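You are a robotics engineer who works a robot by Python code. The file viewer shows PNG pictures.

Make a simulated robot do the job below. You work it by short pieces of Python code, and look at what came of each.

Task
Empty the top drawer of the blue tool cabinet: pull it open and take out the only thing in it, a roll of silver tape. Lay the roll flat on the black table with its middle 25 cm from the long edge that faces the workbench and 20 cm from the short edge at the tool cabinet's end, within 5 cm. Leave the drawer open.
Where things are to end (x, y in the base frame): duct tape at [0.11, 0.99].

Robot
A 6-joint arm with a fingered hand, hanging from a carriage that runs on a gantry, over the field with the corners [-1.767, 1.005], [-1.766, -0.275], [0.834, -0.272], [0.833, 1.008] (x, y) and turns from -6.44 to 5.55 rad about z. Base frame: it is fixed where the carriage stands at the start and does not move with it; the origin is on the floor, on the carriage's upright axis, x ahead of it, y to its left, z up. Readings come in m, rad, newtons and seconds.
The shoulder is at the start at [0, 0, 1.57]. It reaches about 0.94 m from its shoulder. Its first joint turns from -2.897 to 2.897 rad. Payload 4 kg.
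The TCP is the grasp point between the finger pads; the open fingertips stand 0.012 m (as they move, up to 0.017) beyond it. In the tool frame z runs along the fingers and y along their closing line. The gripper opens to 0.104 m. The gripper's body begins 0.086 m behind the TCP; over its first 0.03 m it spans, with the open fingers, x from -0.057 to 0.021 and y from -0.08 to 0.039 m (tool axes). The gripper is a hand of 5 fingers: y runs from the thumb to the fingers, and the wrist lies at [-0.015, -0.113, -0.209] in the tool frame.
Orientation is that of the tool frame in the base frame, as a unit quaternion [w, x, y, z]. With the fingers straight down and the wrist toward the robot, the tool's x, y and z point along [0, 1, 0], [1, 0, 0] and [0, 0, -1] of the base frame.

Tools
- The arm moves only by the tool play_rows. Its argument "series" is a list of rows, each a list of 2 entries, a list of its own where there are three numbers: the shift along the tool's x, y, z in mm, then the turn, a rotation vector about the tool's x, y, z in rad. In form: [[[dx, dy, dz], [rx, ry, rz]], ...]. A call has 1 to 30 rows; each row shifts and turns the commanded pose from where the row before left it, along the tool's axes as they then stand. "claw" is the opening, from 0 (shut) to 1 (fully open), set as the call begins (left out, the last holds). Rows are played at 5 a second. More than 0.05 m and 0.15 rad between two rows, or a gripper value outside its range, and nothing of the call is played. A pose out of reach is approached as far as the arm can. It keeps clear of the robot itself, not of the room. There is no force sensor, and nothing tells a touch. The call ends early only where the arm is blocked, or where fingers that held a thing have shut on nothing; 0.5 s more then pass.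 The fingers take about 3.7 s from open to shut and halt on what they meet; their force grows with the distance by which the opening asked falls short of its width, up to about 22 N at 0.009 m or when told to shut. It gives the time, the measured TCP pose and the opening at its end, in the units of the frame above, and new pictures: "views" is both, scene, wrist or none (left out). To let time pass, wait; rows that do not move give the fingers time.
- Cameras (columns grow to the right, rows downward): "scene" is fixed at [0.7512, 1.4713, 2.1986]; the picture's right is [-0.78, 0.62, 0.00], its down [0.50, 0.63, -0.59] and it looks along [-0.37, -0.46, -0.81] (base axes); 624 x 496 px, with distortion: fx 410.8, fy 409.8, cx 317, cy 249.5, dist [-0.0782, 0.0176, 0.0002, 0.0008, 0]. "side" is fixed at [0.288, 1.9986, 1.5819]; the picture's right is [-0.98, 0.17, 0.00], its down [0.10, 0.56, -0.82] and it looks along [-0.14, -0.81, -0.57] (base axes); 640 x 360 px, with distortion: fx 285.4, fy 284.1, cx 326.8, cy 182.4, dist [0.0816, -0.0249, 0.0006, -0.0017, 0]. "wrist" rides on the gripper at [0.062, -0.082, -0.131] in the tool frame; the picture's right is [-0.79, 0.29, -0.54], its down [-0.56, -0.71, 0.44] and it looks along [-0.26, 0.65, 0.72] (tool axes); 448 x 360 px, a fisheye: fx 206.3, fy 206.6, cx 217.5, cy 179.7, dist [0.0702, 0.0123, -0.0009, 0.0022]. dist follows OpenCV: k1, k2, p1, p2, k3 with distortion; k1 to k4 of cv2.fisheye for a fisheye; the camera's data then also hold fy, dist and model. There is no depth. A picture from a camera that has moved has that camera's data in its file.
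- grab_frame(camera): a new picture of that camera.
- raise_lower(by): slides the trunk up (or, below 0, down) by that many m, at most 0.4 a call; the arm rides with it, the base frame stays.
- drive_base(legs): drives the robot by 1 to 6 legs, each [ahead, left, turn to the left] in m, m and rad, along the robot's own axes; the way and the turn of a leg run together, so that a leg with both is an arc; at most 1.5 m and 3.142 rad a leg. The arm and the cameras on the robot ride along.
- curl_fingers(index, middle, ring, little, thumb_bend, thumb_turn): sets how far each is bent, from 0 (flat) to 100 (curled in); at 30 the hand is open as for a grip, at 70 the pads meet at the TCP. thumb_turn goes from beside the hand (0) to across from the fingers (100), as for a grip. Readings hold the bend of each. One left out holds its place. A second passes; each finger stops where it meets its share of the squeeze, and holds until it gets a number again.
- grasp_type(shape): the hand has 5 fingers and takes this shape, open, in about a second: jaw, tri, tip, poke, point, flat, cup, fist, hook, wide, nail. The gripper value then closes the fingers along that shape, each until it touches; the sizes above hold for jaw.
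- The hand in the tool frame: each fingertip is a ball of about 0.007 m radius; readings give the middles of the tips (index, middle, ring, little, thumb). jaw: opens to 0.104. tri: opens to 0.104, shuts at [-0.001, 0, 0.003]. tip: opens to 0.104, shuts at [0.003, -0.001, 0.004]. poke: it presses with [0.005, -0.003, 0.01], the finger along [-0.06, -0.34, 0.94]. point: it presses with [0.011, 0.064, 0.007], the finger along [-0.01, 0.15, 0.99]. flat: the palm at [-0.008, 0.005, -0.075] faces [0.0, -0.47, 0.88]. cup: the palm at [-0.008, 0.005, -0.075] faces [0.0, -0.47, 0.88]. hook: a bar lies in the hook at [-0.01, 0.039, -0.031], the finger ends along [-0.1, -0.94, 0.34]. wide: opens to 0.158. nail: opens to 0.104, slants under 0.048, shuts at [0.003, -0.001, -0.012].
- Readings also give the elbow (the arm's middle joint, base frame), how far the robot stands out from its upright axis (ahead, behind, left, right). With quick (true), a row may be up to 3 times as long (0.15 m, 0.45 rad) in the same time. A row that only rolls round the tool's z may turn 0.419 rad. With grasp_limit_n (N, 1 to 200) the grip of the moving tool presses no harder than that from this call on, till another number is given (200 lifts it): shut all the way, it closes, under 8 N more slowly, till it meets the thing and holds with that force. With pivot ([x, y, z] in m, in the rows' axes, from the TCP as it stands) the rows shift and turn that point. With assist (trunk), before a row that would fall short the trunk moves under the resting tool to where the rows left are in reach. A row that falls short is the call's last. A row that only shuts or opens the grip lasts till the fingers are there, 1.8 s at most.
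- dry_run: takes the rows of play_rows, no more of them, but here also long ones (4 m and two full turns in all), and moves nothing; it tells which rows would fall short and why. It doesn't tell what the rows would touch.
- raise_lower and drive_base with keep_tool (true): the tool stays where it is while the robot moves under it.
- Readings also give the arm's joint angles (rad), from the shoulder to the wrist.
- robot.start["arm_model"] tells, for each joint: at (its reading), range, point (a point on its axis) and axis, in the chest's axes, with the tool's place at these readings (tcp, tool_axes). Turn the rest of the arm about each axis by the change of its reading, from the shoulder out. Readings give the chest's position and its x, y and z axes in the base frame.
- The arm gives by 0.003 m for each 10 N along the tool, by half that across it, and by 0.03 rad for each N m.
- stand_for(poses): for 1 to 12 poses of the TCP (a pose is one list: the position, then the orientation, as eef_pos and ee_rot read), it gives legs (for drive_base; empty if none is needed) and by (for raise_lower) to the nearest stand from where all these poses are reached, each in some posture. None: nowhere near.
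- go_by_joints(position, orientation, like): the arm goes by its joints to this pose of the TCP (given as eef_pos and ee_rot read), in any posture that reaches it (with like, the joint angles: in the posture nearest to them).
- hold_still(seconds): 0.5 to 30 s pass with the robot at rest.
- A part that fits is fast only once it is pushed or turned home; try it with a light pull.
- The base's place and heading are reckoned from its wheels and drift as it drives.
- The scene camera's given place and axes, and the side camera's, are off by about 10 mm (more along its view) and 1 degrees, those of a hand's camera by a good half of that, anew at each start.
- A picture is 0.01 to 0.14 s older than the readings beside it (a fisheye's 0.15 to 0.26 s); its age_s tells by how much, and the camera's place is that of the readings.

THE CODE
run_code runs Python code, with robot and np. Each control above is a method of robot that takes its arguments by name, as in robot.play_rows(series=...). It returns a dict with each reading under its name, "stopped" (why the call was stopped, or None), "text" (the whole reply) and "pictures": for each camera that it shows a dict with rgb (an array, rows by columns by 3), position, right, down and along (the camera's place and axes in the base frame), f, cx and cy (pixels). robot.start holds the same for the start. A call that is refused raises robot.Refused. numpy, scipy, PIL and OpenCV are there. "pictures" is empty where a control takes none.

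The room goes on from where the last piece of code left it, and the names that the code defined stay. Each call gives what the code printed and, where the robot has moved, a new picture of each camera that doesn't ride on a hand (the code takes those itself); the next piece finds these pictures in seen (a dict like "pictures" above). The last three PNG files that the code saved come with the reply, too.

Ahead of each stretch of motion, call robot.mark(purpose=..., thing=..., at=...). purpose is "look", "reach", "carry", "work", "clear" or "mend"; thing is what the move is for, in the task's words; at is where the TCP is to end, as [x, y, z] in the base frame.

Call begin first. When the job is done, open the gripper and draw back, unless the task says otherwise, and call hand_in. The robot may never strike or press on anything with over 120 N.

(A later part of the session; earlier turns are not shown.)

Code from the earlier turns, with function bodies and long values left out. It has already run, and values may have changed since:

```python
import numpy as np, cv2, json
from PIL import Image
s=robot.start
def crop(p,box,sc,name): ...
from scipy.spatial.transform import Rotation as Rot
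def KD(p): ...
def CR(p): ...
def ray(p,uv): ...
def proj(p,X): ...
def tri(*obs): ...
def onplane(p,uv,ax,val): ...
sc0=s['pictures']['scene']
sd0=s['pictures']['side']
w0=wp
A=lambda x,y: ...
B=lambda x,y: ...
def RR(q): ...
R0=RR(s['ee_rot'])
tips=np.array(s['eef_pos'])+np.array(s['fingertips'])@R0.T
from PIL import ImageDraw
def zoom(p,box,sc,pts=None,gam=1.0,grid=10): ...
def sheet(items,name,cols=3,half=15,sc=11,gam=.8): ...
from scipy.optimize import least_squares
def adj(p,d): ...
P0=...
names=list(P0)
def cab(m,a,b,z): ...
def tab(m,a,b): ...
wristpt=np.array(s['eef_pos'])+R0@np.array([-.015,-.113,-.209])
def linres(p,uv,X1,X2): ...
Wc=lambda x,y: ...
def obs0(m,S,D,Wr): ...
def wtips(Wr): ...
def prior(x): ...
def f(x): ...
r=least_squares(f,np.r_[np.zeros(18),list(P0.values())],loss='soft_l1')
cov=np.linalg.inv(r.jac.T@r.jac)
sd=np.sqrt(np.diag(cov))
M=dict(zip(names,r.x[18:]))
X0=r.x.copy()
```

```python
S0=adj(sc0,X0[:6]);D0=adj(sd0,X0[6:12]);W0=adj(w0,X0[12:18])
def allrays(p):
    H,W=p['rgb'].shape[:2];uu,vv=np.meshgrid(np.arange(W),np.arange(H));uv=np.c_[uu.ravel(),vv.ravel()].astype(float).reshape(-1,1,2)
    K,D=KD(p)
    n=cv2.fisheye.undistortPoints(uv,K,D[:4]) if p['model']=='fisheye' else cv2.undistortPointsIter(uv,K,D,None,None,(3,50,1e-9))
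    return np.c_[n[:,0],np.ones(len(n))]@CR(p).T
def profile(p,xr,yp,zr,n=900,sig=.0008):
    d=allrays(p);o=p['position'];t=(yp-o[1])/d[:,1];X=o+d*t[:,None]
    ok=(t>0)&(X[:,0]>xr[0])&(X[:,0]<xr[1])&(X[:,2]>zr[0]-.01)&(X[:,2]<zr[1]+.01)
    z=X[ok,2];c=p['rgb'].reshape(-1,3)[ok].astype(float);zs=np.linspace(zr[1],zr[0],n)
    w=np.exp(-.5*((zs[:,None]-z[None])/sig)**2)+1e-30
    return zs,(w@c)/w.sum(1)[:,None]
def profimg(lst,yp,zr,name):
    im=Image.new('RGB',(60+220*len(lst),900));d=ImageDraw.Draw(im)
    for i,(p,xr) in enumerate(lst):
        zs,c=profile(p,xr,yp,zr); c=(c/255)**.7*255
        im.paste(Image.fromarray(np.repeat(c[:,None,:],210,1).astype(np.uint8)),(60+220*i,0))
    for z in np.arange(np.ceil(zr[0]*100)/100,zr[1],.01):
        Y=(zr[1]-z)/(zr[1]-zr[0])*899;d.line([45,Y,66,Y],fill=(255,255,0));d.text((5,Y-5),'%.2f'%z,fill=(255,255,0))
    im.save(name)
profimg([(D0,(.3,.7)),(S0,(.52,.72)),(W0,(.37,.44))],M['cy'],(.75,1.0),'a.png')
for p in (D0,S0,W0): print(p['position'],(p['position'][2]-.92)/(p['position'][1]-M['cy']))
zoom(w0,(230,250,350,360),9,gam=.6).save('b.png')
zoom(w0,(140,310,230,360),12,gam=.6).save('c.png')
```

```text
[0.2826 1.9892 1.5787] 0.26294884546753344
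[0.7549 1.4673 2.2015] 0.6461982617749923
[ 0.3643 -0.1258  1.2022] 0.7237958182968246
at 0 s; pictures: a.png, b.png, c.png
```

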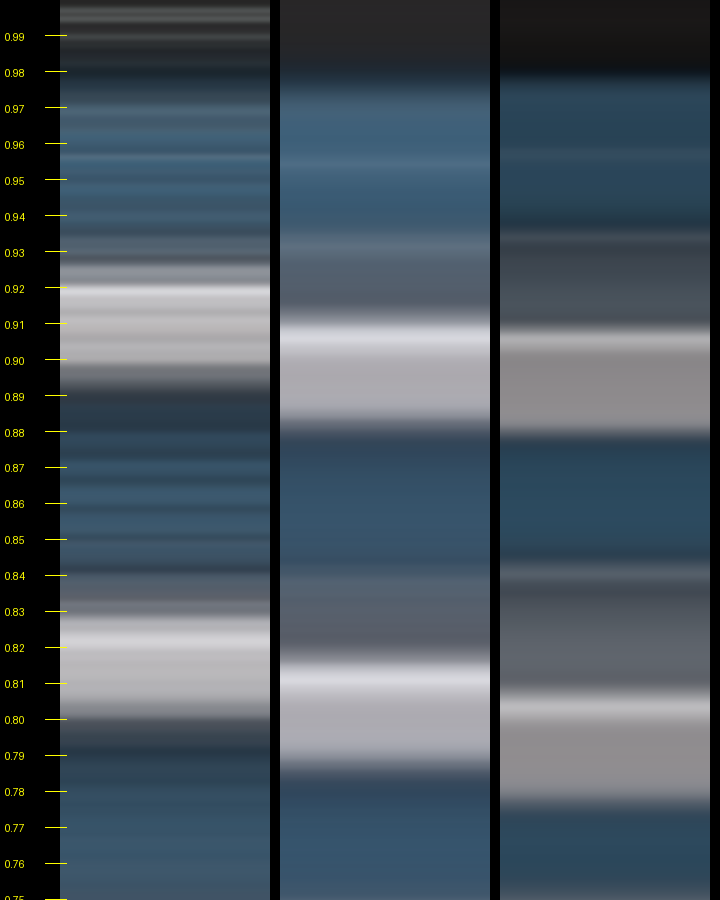

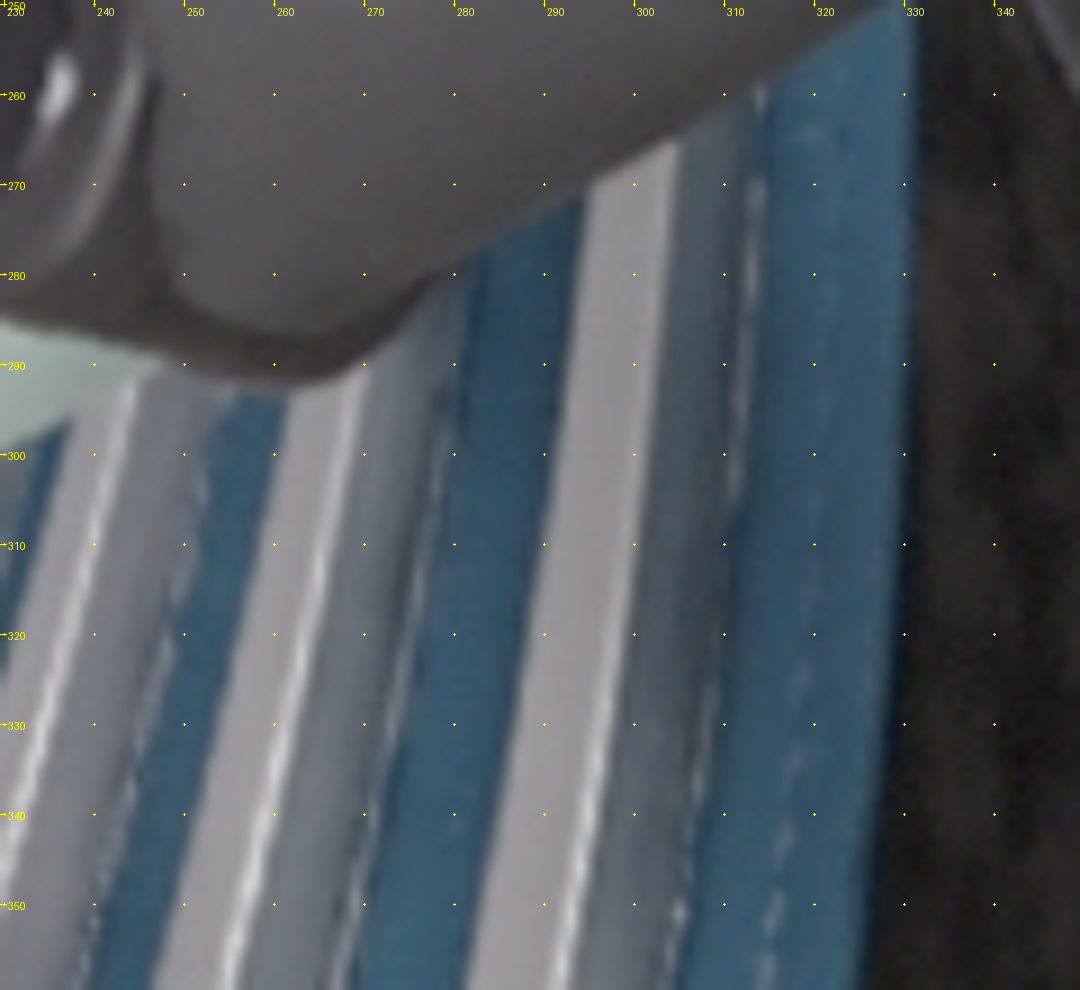

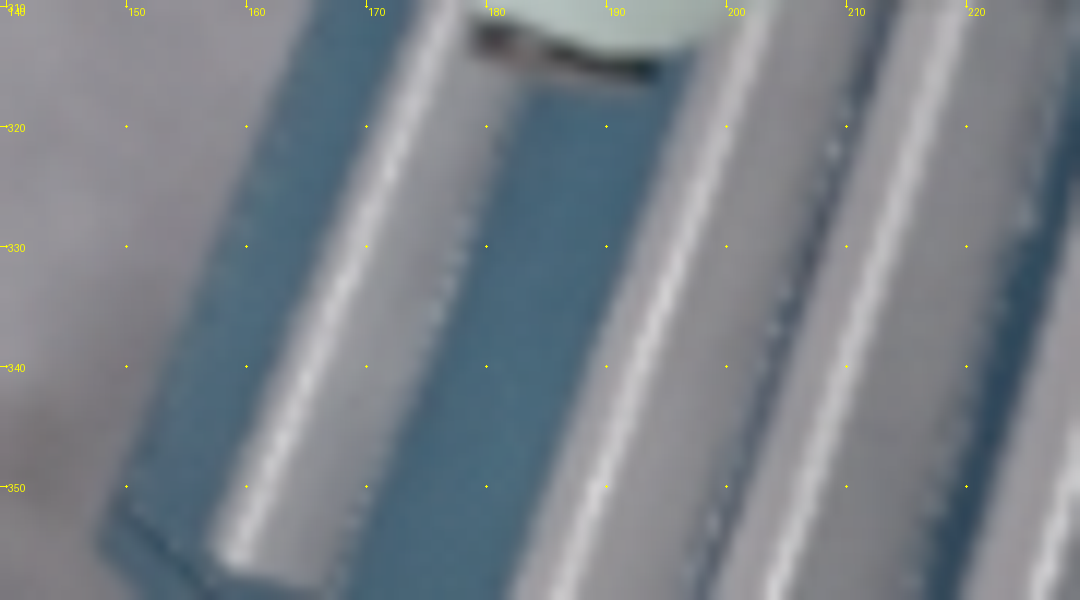

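```python
def overlay(p,box,sc,polys,gam=.7,grid=10):
    im=zoom(p,box,sc,gam=gam,grid=grid);d=ImageDraw.Draw(im)
    for poly,col in polys:
        poly=np.array(poly,float);P=np.vstack([np.linspace(poly[i],poly[i+1],20) for i in range(len(poly)-1)])
        uv=(proj(p,P)+.5-box[:2])*sc;d.line([tuple(x) for x in uv],fill=col,width=1)
    return im
def endp(a,zt): return [cab(M,a,0,zt),cab(M,a,M['hy'],zt),cab(M,a,M['hy'],zt-M['hh'])]
h=M['hw']/2
im=Image.new('RGB',(1280,800))
im.paste(overlay(W0,(195,205,255,245),10,[(endp(h,M['h5t']),'red'),(endp(h,M['h6t']),'red')]),(0,0))
im.paste(overlay(W0,(195,205,255,245),10,[]),(0,400))
im.paste(overlay(S0,(45,148,105,188),10,[(endp(h,M['h1t']),'red'),(endp(h,M['h2t']),'red')]),(640,0))
im.paste(overlay(S0,(140,100,200,140),10,[]),(640,400))
im.save('a.png')
am=s['arm_model'];q0=np.array(am['at']);PT=np.array(am['point']);AX=np.array(am['axis']);RG=np.array(am['range'])
J=[0,1,3,4,5,6]
def fk(q,full=False):
    R=np.eye(3);t=np.zeros(3);ps=[]
    for i in J:
        ps.append(R@PT[i]+t)
        Ri=Rot.from_rotvec(AX[i]/np.linalg.norm(AX[i])*(q[i]-q0[i])).as_matrix()
        t=t+R@(PT[i]-Ri@PT[i]);R=R@Ri
    out=(R@np.array(am['tcp'])+t,R@np.array(am['tool_axes']).T)
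    return out+(np.array(ps),) if full else out
def Rz(a): return Rot.from_rotvec([0,0,a]).as_matrix()
def Rx(a): return Rot.from_rotvec([a,0,0]).as_matrix()
def Ry(a): return Rot.from_rotvec([0,a,0]).as_matrix()
def ik(p,R,base,qs):
    # base=(x,y,z,heading)
    Rb=Rz(base[3]);pc=Rb.T@(np.array(p)-base[:3]);Rc=Rb.T@R
    def g(x):
        q=np.zeros(7);q[J]=x;a,b=fk(q);return np.r_[a-pc,.3*Rot.from_matrix(b@Rc.T).as_rotvec()]
    r=least_squares(g,np.clip(np.array(qs)[J],RG[J,0]+1e-3,RG[J,1]-1e-3),bounds=(RG[J,0],RG[J,1]),max_nfev=60)
    q=np.zeros(7);q[J]=r.x;return q,np.linalg.norm(r.fun)
def allik(p,R,base,n=14):
    rng=np.random.default_rng(0);out=[]
    for i in range(n):
        q,e=ik(p,R,base,q0 if i==0 else rng.uniform(RG[:,0],RG[:,1]))
        if e<1e-4 and not any(np.abs(q-o).max()<.02 for o in out): out.append(q)
    return out
Rh=np.array([[-1,0,0],[0,0,-1],[0,-1,0.]]).T
for base in [(0,0,1.57,0),(.3,.3,1.57,-.8),(.5,.3,1.57,-1.57),(0,.1,1.4,0)]:
    for y in(-.5,-.15):
        print(base,y,[np.round(q,2) for q in allik([.515,y,.93],Rh,np.array(base),8)])
```

```text
(0, 0, 1.57, 0) -0.5 []
(0, 0, 1.57, 0) -0.15 []
(0.3, 0.3, 1.57, -0.8) -0.5 []
(0.3, 0.3, 1.57, -0.8) -0.15 [array([-0.15,  0.07,  0.  ,  1.09,  0.75, -0.37, -2.8 ])]
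(0.5, 0.3, 1.57, -1.57) -0.5 []
(0.5, 0.3, 1.57, -1.57) -0.15 []
(0, 0.1, 1.4, 0) -0.5 []
(0, 0.1, 1.4, 0) -0.15 [array([-0.07,  0.78,  0.  ,  0.47,  1.4 , -0.63, -2.75])]
at 0 s; pictures: a.png
```

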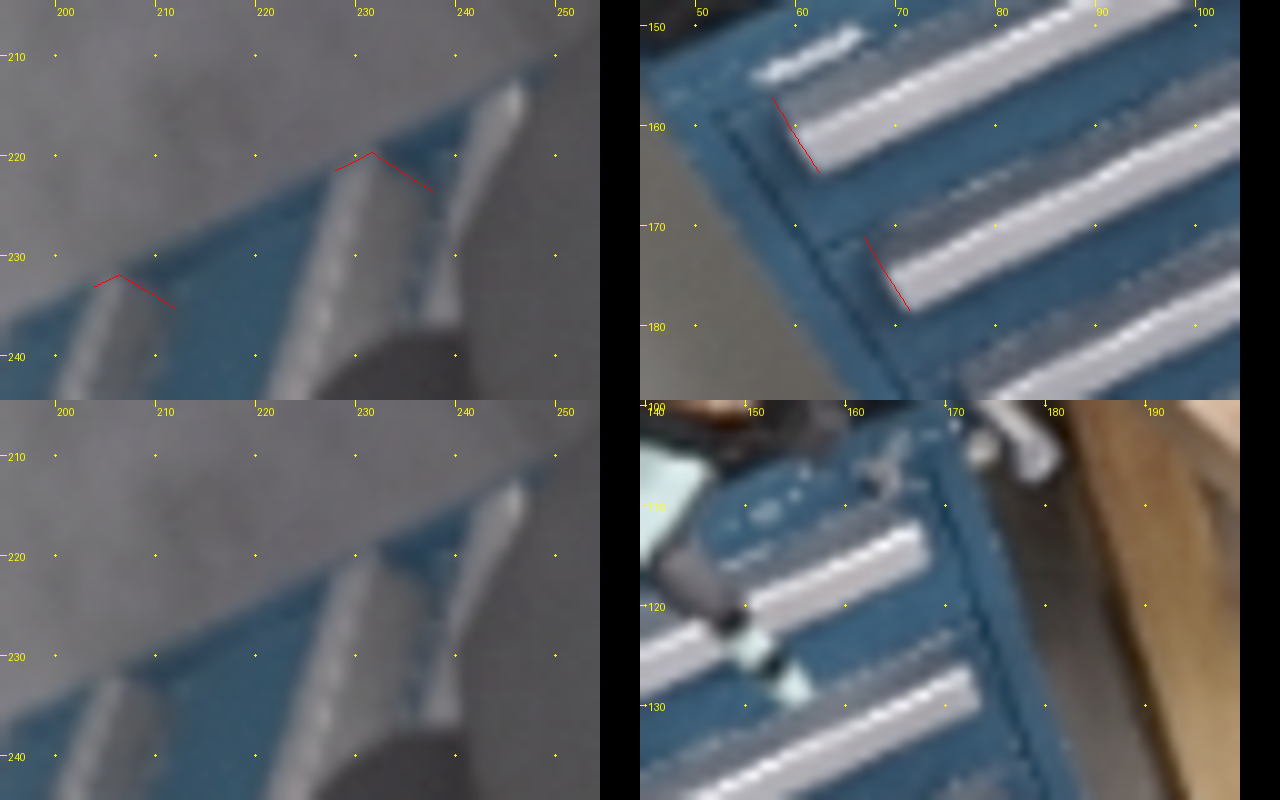

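```python
import time
def margin(q): return min(np.min(q[J]-RG[J,0]),np.min(RG[J,1]-q[J]))
t0=time.time();res=[]
for bz in (1.57,1.47):
  for bx in (.1,.2,.3):
    for by in (-.1,0,.1,.2):
        base=np.array([bx,by,bz,0]);q=np.array([.7,.3,0,1.,.7,-.4,-2.7]);ms=[];qs=[]
        for y,z in((-.51,.925),(-.33,.945),(-.12,.925)):
            q,e=ik([.505,y,z],Rh,base,q);ms.append(margin(q) if e<1e-4 else -e);qs.append(q)
        res.append((min(ms),base,qs))
res.sort(key=lambda a:-a[0])
for m_,b,qs in res[:8]: print(round(m_,3),b,np.round(qs,2),sep='\n')
print(time.time()-t0)
```

```text
0.051
[ 0.2  -0.1   1.57  0.  ]
[[ 0.4   0.27  0.    0.77  0.91 -0.38 -2.62]
 [-0.18  0.15  0.    0.97  1.4  -0.65 -2.58]
 [-0.74  0.56  0.    0.09  1.32 -0.92 -1.84]]
-0.004
[0.2  0.   1.57 0.  ]
[[ 0.64  0.59  0.    0.21  0.7  -0.1  -2.55]
 [ 0.15  0.16  0.    1.    1.15 -0.53 -2.66]
 [-0.51  0.31  0.    0.58  1.47 -0.79 -2.25]]
-0.024
[0.1  0.   1.47 0.  ]
[[ 0.51  0.65  0.    0.5   0.86 -0.4  -2.75]
 [ 0.1   0.39  0.    1.03  1.35 -0.62 -2.95]
 [-0.39  0.68  0.    0.23  1.47 -0.72 -2.33]]
-0.024
[ 0.1  -0.1   1.47  0.  ]
[[ 0.3   0.46  0.    0.85  1.11 -0.55 -2.84]
 [-0.11  0.4   0.    0.92  1.47 -0.63 -2.81]
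 [-0.59  0.8   0.    0.03  1.47 -0.84 -2.16]]
-0.026
[0.3  0.2  1.47 0.  ]
[[ 1.1   0.72  0.    0.39  0.38 -0.23 -2.94]
 [ 0.85  0.11  0.    1.38  0.66 -0.56 -3.  ]
 [ 0.15 -0.17  0.    1.65  1.34 -0.61 -3.  ]]
-0.027
[ 0.3  -0.1   1.57  0.  ]
[[ 0.54 -0.01  0.    1.16  0.83 -0.39 -2.76]
 [-0.24 -0.13  0.    1.28  1.47 -0.68 -2.6 ]
 [-0.97  0.39  0.    0.23  1.47 -1.1  -1.82]]
-0.029
[0.1  0.1  1.47 0.  ]
[[ 0.7   0.84  0.    0.2   0.63 -0.26 -2.72]
 [ 0.34  0.46  0.    0.91  1.11 -0.57 -2.92]
 [-0.15  0.42  0.    0.83  1.47 -0.65 -2.73]]
-0.034
[0.2  0.2  1.47 0.  ]
[[ 0.96  0.85  0.    0.21  0.43 -0.2  -2.85]
 [ 0.65  0.34  0.    1.1   0.85 -0.55 -3.  ]
 [ 0.1   0.1   0.    1.36  1.39 -0.62 -3.  ]]
2.0974514484405518
at 0 s; pictures: none, as the robot has not moved
```

```python
RG0=RG.copy()
def ikf(p,R,base,qs,it=30):
    # unbounded Newton IK
    Rb=Rz(base[3]);pc=Rb.T@(np.array(p)-base[:3]);Rc=Rb.T@R;q=np.array(qs,float).copy()
    for _ in range(it):
        Rr=np.eye(3);t=np.zeros(3);ps=[];ax=[]
        for i in J:
            a=AX[i]/np.linalg.norm(AX[i]);ps.append(Rr@PT[i]+t);ax.append(Rr@a)
            Ri=cv2.Rodrigues(a*(q[i]-q0[i]))[0];t=t+Rr@(PT[i]-Ri@PT[i]);Rr=Rr@Ri
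        a=Rr@np.array(am['tcp'])+t;b=Rr@np.array(am['tool_axes']).T
        e=np.r_[pc-a,.3*cv2.Rodrigues(Rc@b.T)[0].ravel()]
        if np.linalg.norm(e)<1e-5:break
        ax=np.array(ax);Jm=np.vstack([np.cross(ax,a-np.array(ps)).T,.3*ax.T])
        dq=Jm.T@np.linalg.solve(Jm@Jm.T+1e-5*np.eye(6),e);dq*=min(1,.4/np.abs(dq).max());q[J]+=dq
    return q,np.linalg.norm(e)
t0=time.time()
for pitch in (-.15,0,.15):
  Rp=Rx(-pitch)@Rh
  for side in (0,1):
    res=[]
    for bz in (1.63,1.57,1.52,1.47,1.4):
      for bx in ((.1,.15,.2,.25,.3,.35,.4) if side==0 else (.65,.7,.75,.8,.83)):
        for by in (-.2,-.15,-.1,-.05,0,.05,.1,.15,.2):
            base=np.array([bx,by,bz,0]);q=np.array([.7,.3,0,1.,.7,-.4,-2.7]) if side==0 else np.array([2.4,.3,0,1.,-.7,-.4,2.7]);ms=[];qs=[]
            for y,z in((-.51,.925),(-.51,.95),(-.4,.95),(-.3,.95),(-.2,.95),(-.15,.925)):
                q,e=ikf([.505,y,z],Rp,base,q,15);ms.append(margin(q) if e<1e-4 else -9);qs.append(q)
                if ms[-1]<-.1:break
            res.append((min(ms),base,qs))
    res.sort(key=lambda a:-a[0])
    print('pitch up',pitch,'z',Rp[:,2],'side',side,[(round(a,2),list(b[:3])) for a,b,c in res[:3]]);print(np.round(res[0][2],2))
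print(time.time()-t0)
```

```text
pitch up -0.15 z [ 0.     -0.9888 -0.1494] side 0 [(np.float64(0.11), [np.float64(0.3), np.float64(0.0), np.float64(1.63)]), (np.float64(0.11), [np.float64(0.2), np.float64(-0.1), np.float64(1.63)]), (np.float64(0.11), [np.float64(0.35), np.float64(0.05), np.float64(1.63)])]
[[ 0.88  0.32  0.    0.61  0.48 -0.26 -2.74]
 [ 0.87  0.24  0.    0.84  0.51 -0.39 -2.81]
 [ 0.59  0.    0.    1.14  0.73 -0.51 -2.73]
 [ 0.19 -0.11  0.    1.24  1.01 -0.63 -2.59]
 [-0.31 -0.12  0.    1.19  1.34 -0.82 -2.42]
 [-0.53 -0.05  0.    0.99  1.36 -0.9  -2.19]]
pitch up -0.15 z [ 0.     -0.9888 -0.1494] side 1 [(np.float64(-0.03), [np.float64(0.65), np.float64(0.15), np.float64(1.57)]), (np.float64(-0.1), [np.float64(0.7), np.float64(0.1), np.float64(1.52)]), (np.float64(-0.1), [np.float64(0.7), np.float64(0.15), np.float64(1.52)])]
[[ 1.88  0.59  0.    0.4  -0.22 -0.23  2.97]
 [ 1.88  0.47  0.    0.7  -0.23 -0.41  3.01]
 [ 1.99  0.11  0.    1.24 -0.35 -0.59  3.03]
 [ 2.16 -0.13  0.    1.5  -0.5  -0.63  3.  ]
 [ 2.53 -0.33  0.    1.65 -0.79 -0.64  2.9 ]
 [ 2.83 -0.37  0.    1.58 -0.97 -0.63  2.71]]
pitch up 0 z [ 0. -1.  0.] side 0 [(np.float64(0.05), [np.float64(0.35), np.float64(0.1), np.float64(1.57)]), (np.float64(0.03), [np.float64(0.4), np.float64(0.05), np.float64(1.63)]), (np.float64(-0.01), [np.float64(0.25), np.float64(0.05), np.float64(1.57)])]
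[[ 1.1   0.41  0.    0.6   0.37 -0.13 -2.9 ]
 [ 1.1   0.33  0.    0.82  0.38 -0.26 -2.95]
 [ 0.92  0.03  0.    1.23  0.55 -0.39 -2.94]
 [ 0.62 -0.16  0.    1.42  0.8  -0.44 -2.86]
 [ 0.1  -0.27  0.    1.47  1.22 -0.56 -2.7 ]
 [-0.22 -0.24  0.    1.31  1.4  -0.66 -2.51]]
pitch up 0 z [ 0. -1.  0.] side 1 [(np.float64(-0.1), [np.float64(0.7), np.float64(-0.2), np.float64(1.63)]), (np.float64(-0.1), [np.float64(0.65), np.float64(-0.2), np.float64(1.47)]), (np.float64(-0.11), [np.float64(0.65), np.float64(0.05), np.float64(1.47)])]
[[ 2.96 -0.1   0.    0.98 -1.   -0.38  2.4 ]
 [ 2.97 -0.16  0.    1.14 -1.05 -0.44  2.49]]
pitch up 0.15 z [ 0.     -0.9888  0.1494] side 0 [(np.float64(0.01), [np.float64(0.35), np.float64(0.15), np.float64(1.52)]), (np.float64(-0.03), [np.float64(0.4), np.float64(0.15), np.float64(1.52)]), (np.float64(-0.04), [np.float64(0.25), np.float64(0.15), np.float64(1.47)])]
[[ 1.14  0.54  0.    0.43  0.38  0.06 -2.9 ]
 [ 1.14  0.43  0.    0.72  0.38 -0.11 -2.97]
 [ 0.98  0.1   0.    1.21  0.53 -0.27 -2.99]
 [ 0.74 -0.12  0.    1.44  0.76 -0.32 -2.95]
 [ 0.3  -0.25  0.    1.53  1.15 -0.39 -2.84]
 [-0.   -0.25  0.    1.4   1.36 -0.45 -2.68]]
pitch up 0.15 z [ 0.     -0.9888  0.1494] side 1 [(np.float64(-0.08), [np.float64(0.7), np.float64(0.2), np.float64(1.47)]), (np.float64(-0.09), [np.float64(0.65), np.float64(0.2), np.float64(1.47)]), (np.float64(-0.1), [np.float64(0.8), np.float64(0.15), np.float64(1.4)])]
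[[ 1.98  0.64  0.    0.43 -0.36 -0.03  2.95]
 [ 1.98  0.55  0.    0.7  -0.36 -0.19  3.01]
 [ 2.11  0.19  0.    1.25 -0.51 -0.39  3.07]
 [ 2.3  -0.04  0.    1.53 -0.71 -0.44  3.08]
 [ 2.64 -0.2   0.    1.68 -1.02 -0.45  3.05]
 [ 2.87 -0.24  0.    1.62 -1.2  -0.43  2.93]]
7.893161773681641
at 0 s; pictures: none, as the robot has not moved
```

```python
LOG=[]
def snap(r,cams=('wrist','scene','side')):
    d={k:v for k,v in r.items() if k not in('pictures','text')}
    d['pics']={c:robot.grab_frame(camera=c)['pictures'][c] for c in cams};LOG.append(d);return d
robot.mark(purpose='reach',thing='handle of the top drawer of the blue tool cabinet',at=[0.505,-0.505,0.95])
r=robot.drive_base(legs=[[0.34,0.09,0]]);print(r['text'])
L1=snap(r)
r=robot.grasp_type(shape='hook');print(r['text'])
L2=snap(r)
zoom(L2['pics']['wrist'],(0,0,448,360),2.4,gam=.7,grid=50).save('a.png')
print(r.keys())
```

```text
time_s: 2.4
eef_pos: [0.7817, -0.0956, 1.0759]
ee_rot: [0.0, 0.707, 0.708, 0.0]
finger_gap: 0.1038
shape: jaw
bend: [30.0, 30.0, 30.0, 30.0, 30.0, 98.0]
fingertips: [[0.0107, 0.0581, 0.003], [-0.0098, 0.0586, 0.0044], [-0.0314, 0.0591, -0.0001], [-0.0545, 0.0554, -0.0173], [-0.0001, -0.0594, 0.0028]]
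joint angles: [0.749, 0.236, 0.0, 1.752, -1.382, -1.141, 0.726]
elbow: [0.4308, 0.0055, 1.2123]
trunk travel left (down, up): [-0.52, 0.078]
robot x, y, heading: [0.341, 0.0891, 0.003]
stands out: [0.518, 0.1, 0.1, 0.31]
chest position: [0.3407, 0.0888, 1.5706]
chest axes: [[1.0, 0.0, -0.0001], [0.0, 1.0, 0.0], [0.0001, 0.0, 1.0]]
time_s: 4.0
eef_pos: [0.7834, -0.0968, 1.0759]
ee_rot: [0.0, 0.707, 0.708, 0.0]
finger_gap: 0.0399
shape: hook
bend: [59.0, 51.0, 54.0, 61.0, 73.0, 12.0]
fingertips: [[0.0091, 0.0332, -0.0165], [-0.0098, 0.0386, -0.0097], [-0.0294, 0.0338, -0.0142], [-0.0482, 0.0257, -0.0271], [0.0491, 0.0491, -0.0423]]
joint angles: [0.749, 0.236, 0.0, 1.752, -1.382, -1.141, 0.724]
elbow: [0.4322, 0.002, 1.2133]
trunk travel left (down, up): [-0.52, 0.078]
robot x, y, heading: [0.3415, 0.0892, 0.003]
stands out: [0.521, 0.1, 0.1, 0.31]
chest position: [0.3412, 0.0889, 1.5706]
chest axes: [[1.0, 0.0, 0.0], [0.0, 1.0, 0.0], [0.0, 0.0, 1.0]]
dict_keys(['stopped', 'text', 'time_s', 'eef_pos', 'ee_rot', 'finger_gap', 'shape', 'bend', 'fingertips', 'joint angles', 'elbow', 'trunk travel left (down, up)', 'robot x, y, heading', 'stands out', 'chest position', 'chest axes', 'pictures'])
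at 4 s; pictures: scene, side, a.png
```

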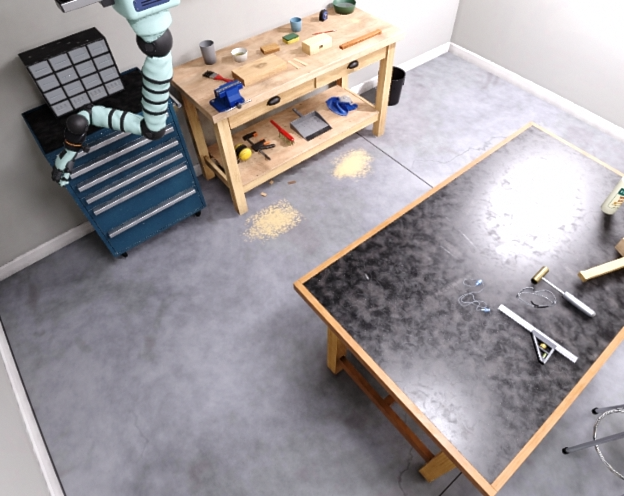

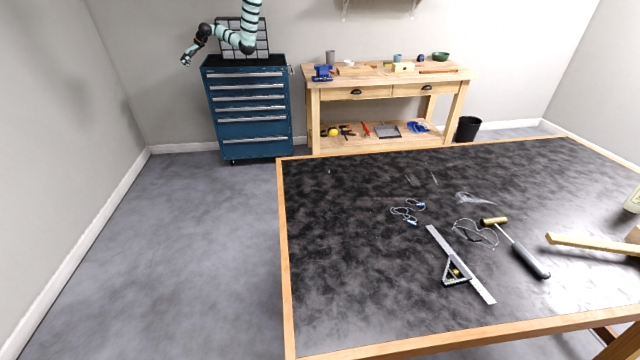

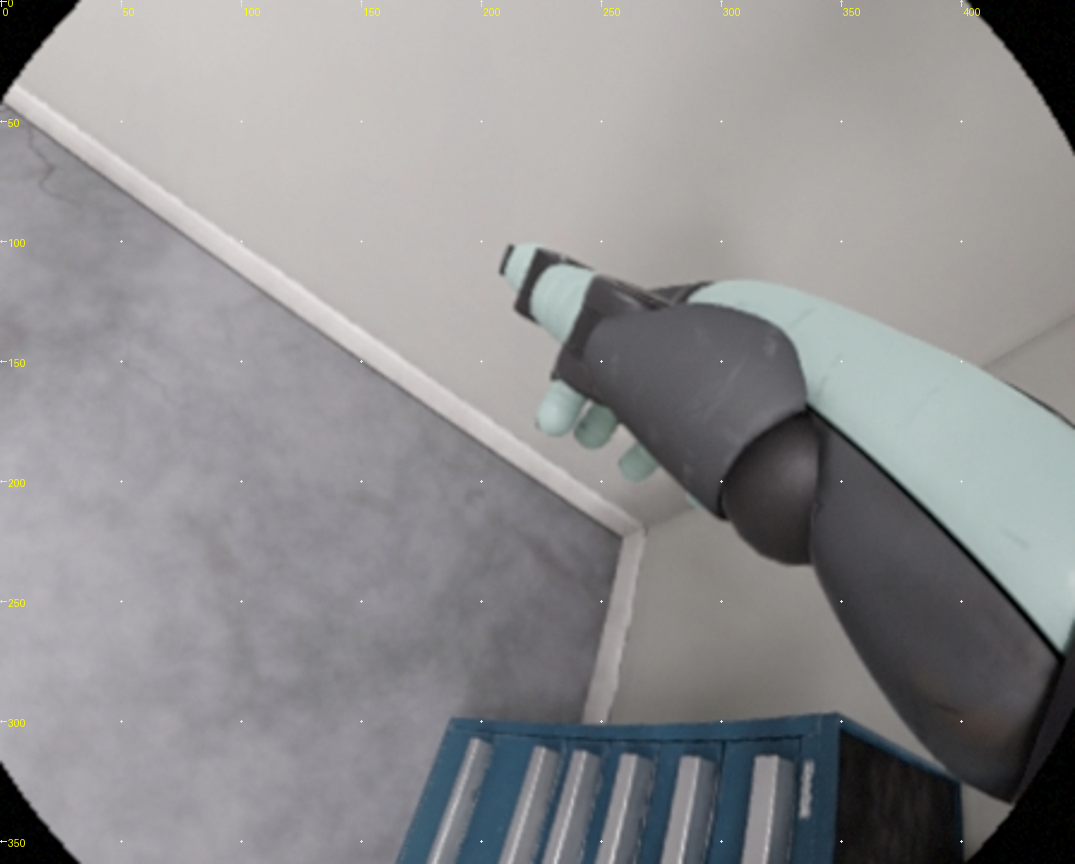

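```python
from scipy.spatial.transform import Slerp
def basev(d): return np.r_[d['chest position'],0.]
CMD=[np.array(L2['eef_pos']),RR(L2['ee_rot'])]
def seg(p0,Ra,p1,Rb,n=None,ds=.04,da=.12,ease=False):
    rv=Rot.from_matrix(Ra.T@Rb).as_rotvec();p0=np.array(p0,float);p1=np.array(p1,float)
    if n is None:n=int(max(1,np.ceil(np.linalg.norm(p1-p0)/ds),np.ceil(np.linalg.norm(rv)/da)))
    ts=np.arange(1,n+1)/n
    if ease: ts=.5*ts+.5*(3*ts**2-2*ts**3)
    return [(p0+(p1-p0)*t,Ra@Rot.from_rotvec(rv*t).as_matrix()) for t in ts]
def rows(poses,start=None):
    p,R=start or CMD;out=[]
    for p1,R1 in poses:
        out.append([[float(v) for v in R.T@(p1-p)*1000],[float(v) for v in Rot.from_matrix(R.T@R1).as_rotvec()]]);p,R=p1,R1
    return out
def check(poses,d,verbose=True,base=None,q=None):
    q=np.array(d['joint angles']) if q is None else q;b=basev(d) if base is None else base
    for p,R in poses:
        q,e=ikf(p,R,b,q);ps=fk(q,True)[2]+b[:3]
        if verbose:print(np.round(p,3),np.round(q[J],2),'m %.2f e %.4f'%(margin(q),e),'elb',np.round(ps[2],2),'w',np.round(ps[3],2))
    return q
def play(poses,**k):
    r=robot.play_rows(series=rows(poses),**k)
    CMD[0],CMD[1]=poses[-1];print(r['text']);print('stopped',r['stopped'],'err',np.array(r['eef_pos'])-CMD[0],Rot.from_matrix(RR(r['ee_rot'])@CMD[1].T).as_rotvec());return r
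path=seg(*CMD,[.505,-.42,.925],Rh,n=19,ease=True)
check(path,L2)
print(robot.dry_run(series=rows(path))['text'])
def cabpolys(m):
    W=m['W']/2;h=m['hw']/2
    P=[([cab(m,W,0,m['zb']),cab(m,W,0,m['zt']),cab(m,-W,0,m['zt']),cab(m,-W,0,m['zb']),cab(m,W,0,m['zb'])],'red')]
    for zt in (m['h1t'],m['h2t']):
        P+=[([cab(m,h,0,zt),cab(m,h,m['hy'],zt),cab(m,h,m['hy'],zt-m['hh']),cab(m,-h,m['hy'],zt-m['hh']),cab(m,-h,m['hy'],zt),cab(m,-h,0,zt),cab(m,h,0,zt)],'lime')]
    return P
overlay(adj(L2['pics']['wrist'],X0[12:18]),(270,280,370,360),10,cabpolys(M)).save('a.png')
```

```text
[ 0.775 -0.107  1.071] [ 0.76  0.25  1.73 -1.44 -1.17  0.71] m 0.03 e 0.0000 elb [ 0.44 -0.    1.22] w [ 0.61 -0.17  1.28]
[ 0.764 -0.119  1.066] [ 0.78  0.27  1.7  -1.49 -1.2   0.68] m -0.03 e 0.0000 elb [ 0.44 -0.01  1.22] w [ 0.61 -0.18  1.28]
[ 0.752 -0.133  1.059] [ 0.79  0.29  1.67 -1.55 -1.24  0.64] m -0.08 e 0.0000 elb [ 0.44 -0.01  1.22] w [ 0.61 -0.19  1.28]
[ 0.738 -0.149  1.051] [ 0.81  0.31  1.64 -1.59 -1.29  0.58] m -0.12 e 0.0000 elb [ 0.44 -0.02  1.22] w [ 0.61 -0.19  1.28]
[ 0.723 -0.167  1.043] [ 0.82  0.31  1.61 -1.59 -1.35  0.47] m -0.12 e 0.0000 elb [ 0.44 -0.02  1.22] w [ 0.61 -0.2   1.27]
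[ 0.707 -0.186  1.034] [ 0.83  0.3   1.59 -1.52 -1.42  0.28] m -0.05 e 0.0000 elb [ 0.44 -0.02  1.22] w [ 0.61 -0.2   1.27]
[ 0.689 -0.206  1.025] [ 0.83  0.23  1.64 -1.14 -1.49 -0.2 ] m 0.33 e 0.0000 elb [ 0.42 -0.    1.21] w [ 0.59 -0.18  1.25]
[ 0.672 -0.227  1.015] [ 0.9   0.17  1.68 -1.08 -1.53 -0.43] m 0.38 e 0.0290 elb [0.4  0.01 1.21] w [ 0.56 -0.18  1.24]
[ 0.653 -0.248  1.005] [ 0.99  0.32  1.55 -1.78 -1.58  0.07] m -0.31 e 0.0487 elb [ 0.43 -0.04  1.23] w [ 0.56 -0.24  1.26]
[ 0.635 -0.269  0.995] [ 0.78  0.55  0.9  -2.76 -2.07  1.18] m -1.29 e 0.0000 elb [ 0.5  -0.07  1.27] w [ 0.67 -0.24  1.2 ]
[ 0.617 -0.29   0.986] [ 0.81  0.56  0.76 -2.74 -2.24  1.05] m -1.27 e 0.0000 elb [ 0.5  -0.08  1.27] w [ 0.66 -0.24  1.17]
[ 0.599 -0.311  0.976] [ 0.83  0.63  0.41 -2.77 -2.55  1.02] m -1.30 e 0.0000 elb [ 0.51 -0.1   1.29] w [ 0.64 -0.24  1.13]
[ 0.582 -0.331  0.967] [ 0.87  0.6   0.41 -2.75 -2.64  0.89] m -1.29 e 0.0173 elb [ 0.5  -0.1   1.28] w [ 0.62 -0.24  1.12]
[ 0.565 -0.35   0.958] [ 0.91  0.57  0.41 -2.75 -2.73  0.78] m -1.29 e 0.0284 elb [ 0.48 -0.09  1.27] w [ 0.6  -0.24  1.11]
[ 0.55  -0.368  0.95 ] [ 0.95  0.54  0.41 -2.76 -2.83  0.66] m -1.30 e 0.0400 elb [ 0.47 -0.09  1.27] w [ 0.58 -0.24  1.09]
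[ 0.536 -0.384  0.942] [ 0.99  0.51  0.41 -2.78 -2.92  0.56] m -1.31 e 0.0522 elb [ 0.46 -0.09  1.26] w [ 0.55 -0.24  1.08]
[ 0.524 -0.398  0.935] [ 1.03  0.49  0.41 -2.8  -3.    0.46] m -1.34 e 0.0644 elb [ 0.45 -0.09  1.26] w [ 0.54 -0.23  1.07]
[ 0.513 -0.41   0.93 ] [ 1.06  0.47  0.41 -2.83 -3.08  0.38] m -1.36 e 0.0760 elb [ 0.44 -0.09  1.25] w [ 0.52 -0.23  1.07]
[ 0.505 -0.42   0.925] [ 1.1   0.45  0.41 -2.85 -3.13  0.3 ] m -1.39 e 0.0860 elb [ 0.43 -0.09  1.25] w [ 0.51 -0.23  1.06]
would fall short: row 3, 8, 9, 10 (row 3: joint 4 at its end (1 is at the shoulder); short by 0.02 m and 0.087 rad; another posture of the arm reaches the last pose; with assist the robot looks for a place from which the rows are in reach)
fingertips at the last pose, as now bent (base frame): [[0.495, -0.403, 0.892], [0.514, -0.409, 0.886], [0.533, -0.405, 0.891], [0.553, -0.392, 0.899], [0.455, -0.377, 0.876]]
at 4 s; pictures: scene, side, a.png
```

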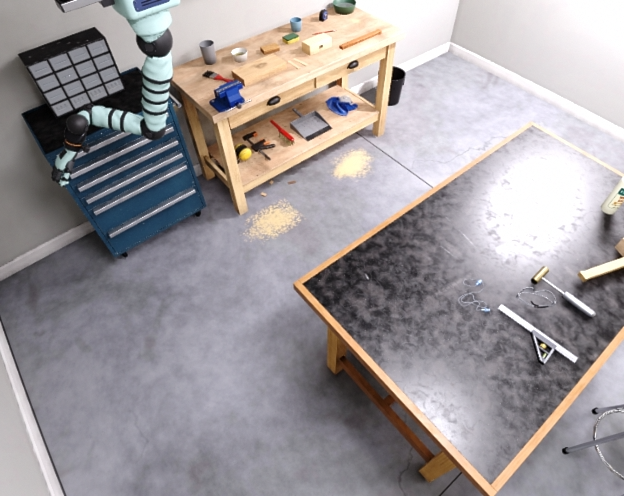

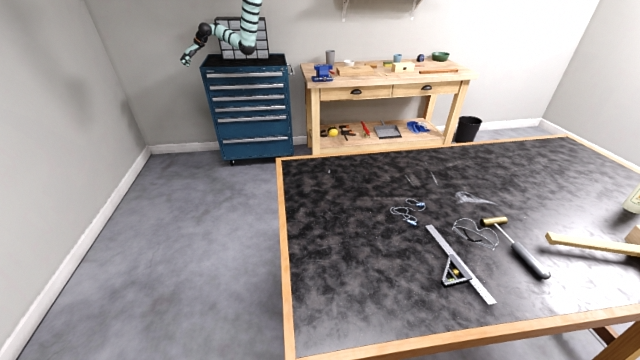

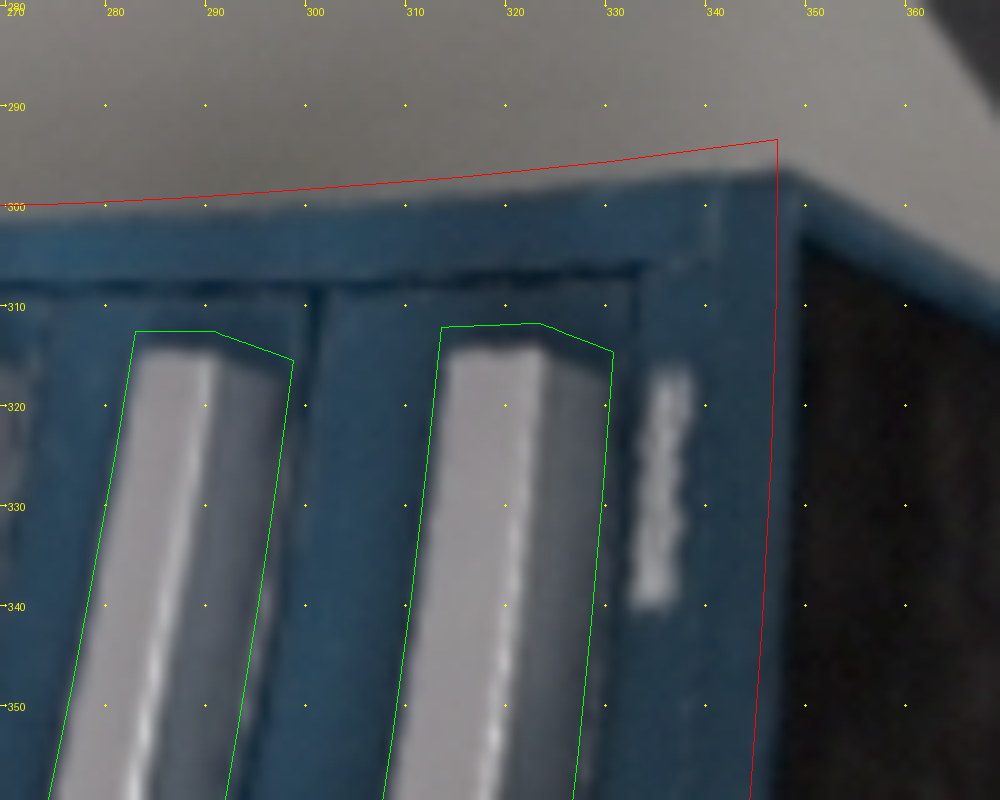

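```python
def jpath(d,p1,R1,qseed,via=None,ds=.042,da=.135,dq=.2):
    b=basev(d);qa,e0=ikf(CMD[0],CMD[1],b,np.array(d['joint angles']));qb,e1=ikf(p1,R1,b,qseed)
    print('qa',qa,e0,'qb',qb,e1,margin(qb))
    ts=np.linspace(0,1,201);via=np.zeros(7) if via is None else np.array(via)
    Q=[qa+(qb-qa)*t+4*t*(1-t)*via for t in ts];P=[fk(q) for q in Q]
    c=np.r_[0,np.cumsum([max(np.linalg.norm(P[i+1][0]-P[i][0])/ds,Rot.from_matrix(P[i][1].T@P[i+1][1]).magnitude()/da,np.abs(Q[i+1]-Q[i]).max()/dq) for i in range(200)])]
    n=int(np.ceil(c[-1]));out=[]
    for k in range(1,n+1):
        t=np.interp(c[-1]*k/n,c,ts);a,R=fk(qa+(qb-qa)*t+4*t*(1-t)*via);out.append((a+b[:3],R))
    out[-1]=(np.array(p1,float),R1);return out
qh=np.array([.95,.1,0,1.1,.5,-.3,-2.9])
path=jpath(L2,[.505,-.41,.925],Rh,qh,via=[0,-.12,0,.05,0,0,0])
print(len(path));check(path,L2)
print(robot.dry_run(series=rows(path[:30]))['text'])
```

```text
qa [ 0.7491  0.2349  0.      1.7532 -1.3815 -1.1397  0.7227] 5.814397391658359e-07 qb [ 0.8978  0.0786  0.      1.0777  0.5489 -0.304  -2.8755] 3.7376690154143094e-06 0.12648739802195585
21
[ 0.783 -0.098  1.062] [ 0.76  0.2   1.73 -1.28 -1.09  0.53] m 0.19 e 0.0000 elb [0.42 0.01 1.21] w [ 0.6  -0.16  1.26]
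[ 0.783 -0.104  1.047] [ 0.77  0.17  1.7  -1.17 -1.05  0.33] m 0.30 e 0.0000 elb [0.41 0.02 1.21] w [ 0.59 -0.15  1.24]
[ 0.783 -0.113  1.033] [ 0.77  0.14  1.67 -1.07 -1.    0.13] m 0.40 e 0.0000 elb [0.41 0.03 1.2 ] w [ 0.58 -0.15  1.23]
[ 0.782 -0.126  1.019] [ 0.78  0.12  1.64 -0.96 -0.96 -0.06] m 0.51 e 0.0000 elb [0.4  0.03 1.2 ] w [ 0.58 -0.14  1.21]
[ 0.779 -0.141  1.005] [ 0.79  0.1   1.61 -0.85 -0.91 -0.26] m 0.61 e 0.0000 elb [0.39 0.04 1.2 ] w [ 0.57 -0.14  1.2 ]
[ 0.774 -0.16   0.991] [ 0.8   0.08  1.58 -0.75 -0.87 -0.46] m 0.72 e 0.0000 elb [0.39 0.04 1.2 ] w [ 0.56 -0.14  1.18]
[ 0.766 -0.181  0.977] [ 0.81  0.06  1.54 -0.64 -0.82 -0.65] m 0.82 e 0.0000 elb [0.38 0.05 1.2 ] w [ 0.55 -0.13  1.17]
[ 0.755 -0.204  0.964] [ 0.81  0.05  1.51 -0.54 -0.77 -0.85] m 0.93 e 0.0000 elb [0.38 0.05 1.2 ] w [ 0.55 -0.13  1.16]
[ 0.741 -0.229  0.951] [ 0.82  0.04  1.47 -0.43 -0.73 -1.05] m 1.03 e 0.0000 elb [0.38 0.05 1.2 ] w [ 0.54 -0.13  1.14]
[ 0.724 -0.253  0.94 ] [ 0.83  0.03  1.43 -0.33 -0.68 -1.24] m 1.13 e 0.0000 elb [0.37 0.05 1.2 ] w [ 0.54 -0.12  1.13]
[ 0.706 -0.276  0.93 ] [ 0.84  0.03  1.4  -0.23 -0.64 -1.42] m 1.17 e 0.0000 elb [0.37 0.05 1.2 ] w [ 0.53 -0.12  1.12]
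[ 0.686 -0.297  0.923] [ 0.84  0.02  1.36 -0.14 -0.6  -1.6 ] m 1.18 e 0.0000 elb [0.37 0.05 1.2 ] w [ 0.53 -0.12  1.11]
[ 0.665 -0.317  0.918] [ 0.85  0.02  1.33 -0.05 -0.56 -1.76] m 1.18 e 0.0000 elb [0.37 0.05 1.2 ] w [ 0.52 -0.12  1.11]
[ 0.644 -0.334  0.914] [ 0.86  0.03  1.3   0.03 -0.53 -1.92] m 1.09 e 0.0000 elb [0.37 0.05 1.2 ] w [ 0.52 -0.12  1.1 ]
[ 0.622 -0.35   0.912] [ 0.86  0.03  1.26  0.11 -0.49 -2.07] m 0.94 e 0.0000 elb [0.37 0.05 1.2 ] w [ 0.52 -0.12  1.09]
[ 0.601 -0.363  0.912] [ 0.87  0.04  1.23  0.19 -0.46 -2.21] m 0.79 e 0.0000 elb [0.37 0.05 1.2 ] w [ 0.52 -0.12  1.09]
[ 0.581 -0.376  0.912] [ 0.88  0.04  1.2   0.27 -0.43 -2.35] m 0.65 e 0.0000 elb [0.38 0.05 1.2 ] w [ 0.52 -0.12  1.08]
[ 0.561 -0.386  0.914] [ 0.88  0.05  1.17  0.34 -0.39 -2.49] m 0.51 e 0.0000 elb [0.38 0.05 1.2 ] w [ 0.52 -0.12  1.08]
[ 0.541 -0.395  0.917] [ 0.89  0.06  1.14  0.41 -0.36 -2.62] m 0.38 e 0.0000 elb [0.38 0.04 1.2 ] w [ 0.51 -0.12  1.07]
[ 0.523 -0.403  0.921] [ 0.89  0.07  1.11  0.48 -0.33 -2.75] m 0.25 e 0.0000 elb [0.38 0.04 1.2 ] w [ 0.51 -0.13  1.07]
[ 0.505 -0.41   0.925] [ 0.9   0.08  1.08  0.55 -0.3  -2.88] m 0.13 e 0.0000 elb [0.38 0.04 1.2 ] w [ 0.51 -0.13  1.07]
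every row is in reach
fingertips at the last pose, as now bent (base frame): [[0.495, -0.393, 0.892], [0.514, -0.399, 0.886], [0.533, -0.395, 0.891], [0.553, -0.382, 0.899], [0.455, -0.367, 0.876]]
at 4 s; pictures: scene, side
```

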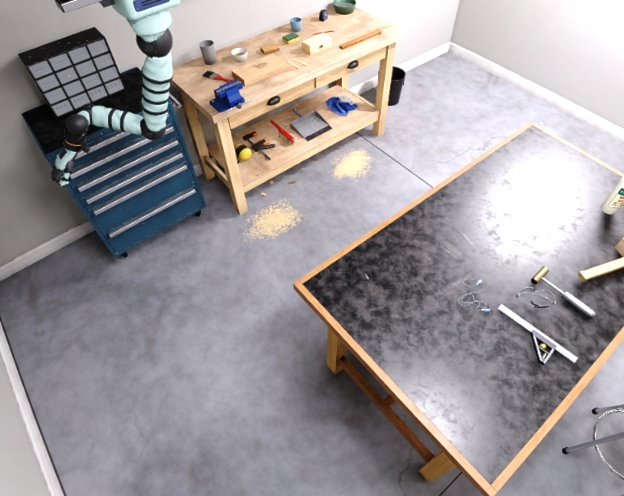

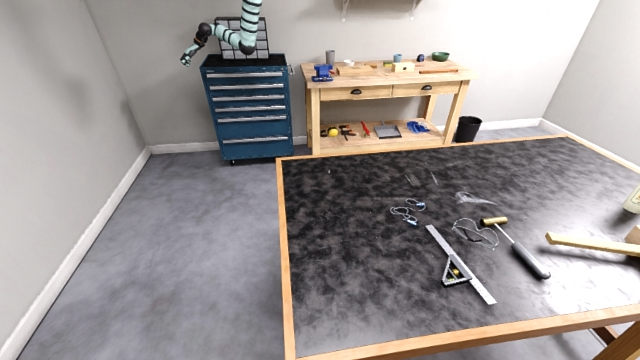

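```python
path=jpath(L2,[.505,-.425,.922],Rh,qh,via=[0,-.12,0,.05,0,0,0])
robot.mark(purpose='reach',thing='handle of the top drawer of the blue tool cabinet',at=[0.505,-0.425,0.922])
r=play(path)
L3=snap(r)
W3=adj(L3['pics']['wrist'],X0[12:18])
overlay(W3,(0,0,448,360),2.6,cabpolys(M),grid=50).save('a.png')
zoom(W3,(0,0,448,360),2.6,grid=0,gam=.7).save('b.png')
```

```text
qa [ 0.7491  0.2349  0.      1.7532 -1.3815 -1.1397  0.7227] 5.814397391658359e-07 qb [ 0.9301  0.1205  0.      1.0149  0.5197 -0.2792 -2.8763] 3.0994470907964632e-06 0.12566440422175562
time_s: 8.7
eef_pos: [0.5045, -0.4235, 0.9221]
ee_rot: [-0.002, 0.0, 0.709, -0.705]
finger_gap: 0.0399
shape: hook
bend: [59.0, 52.0, 58.0, 67.0, 78.0, 13.0]
fingertips: [[0.0086, 0.0333, -0.0177], [-0.0095, 0.037, -0.0102], [-0.0288, 0.03, -0.0161], [-0.0481, 0.0205, -0.0297], [0.0485, 0.0477, -0.0425]]
joint angles: [0.929, 0.12, 0.0, 1.021, 0.524, -0.288, -2.88]
elbow: [0.3874, 0.0244, 1.1999]
joints allow a turn about the tool's z of: [1.222, -0.175]
trunk travel left (down, up): [-0.52, 0.078]
robot x, y, heading: [0.3415, 0.0892, 0.003]
stands out: [0.304, 0.099, 0.099, 0.513]
chest position: [0.3412, 0.0889, 1.5706]
chest axes: [[1.0, 0.0, 0.0], [0.0, 1.0, 0.0], [0.0, 0.0, 1.0]]
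stopped None err [-0.0005  0.0015  0.0001] [ 0.0057  0.0028 -0.0028]
at 9 s; pictures: scene, side, a.png, b.png
```

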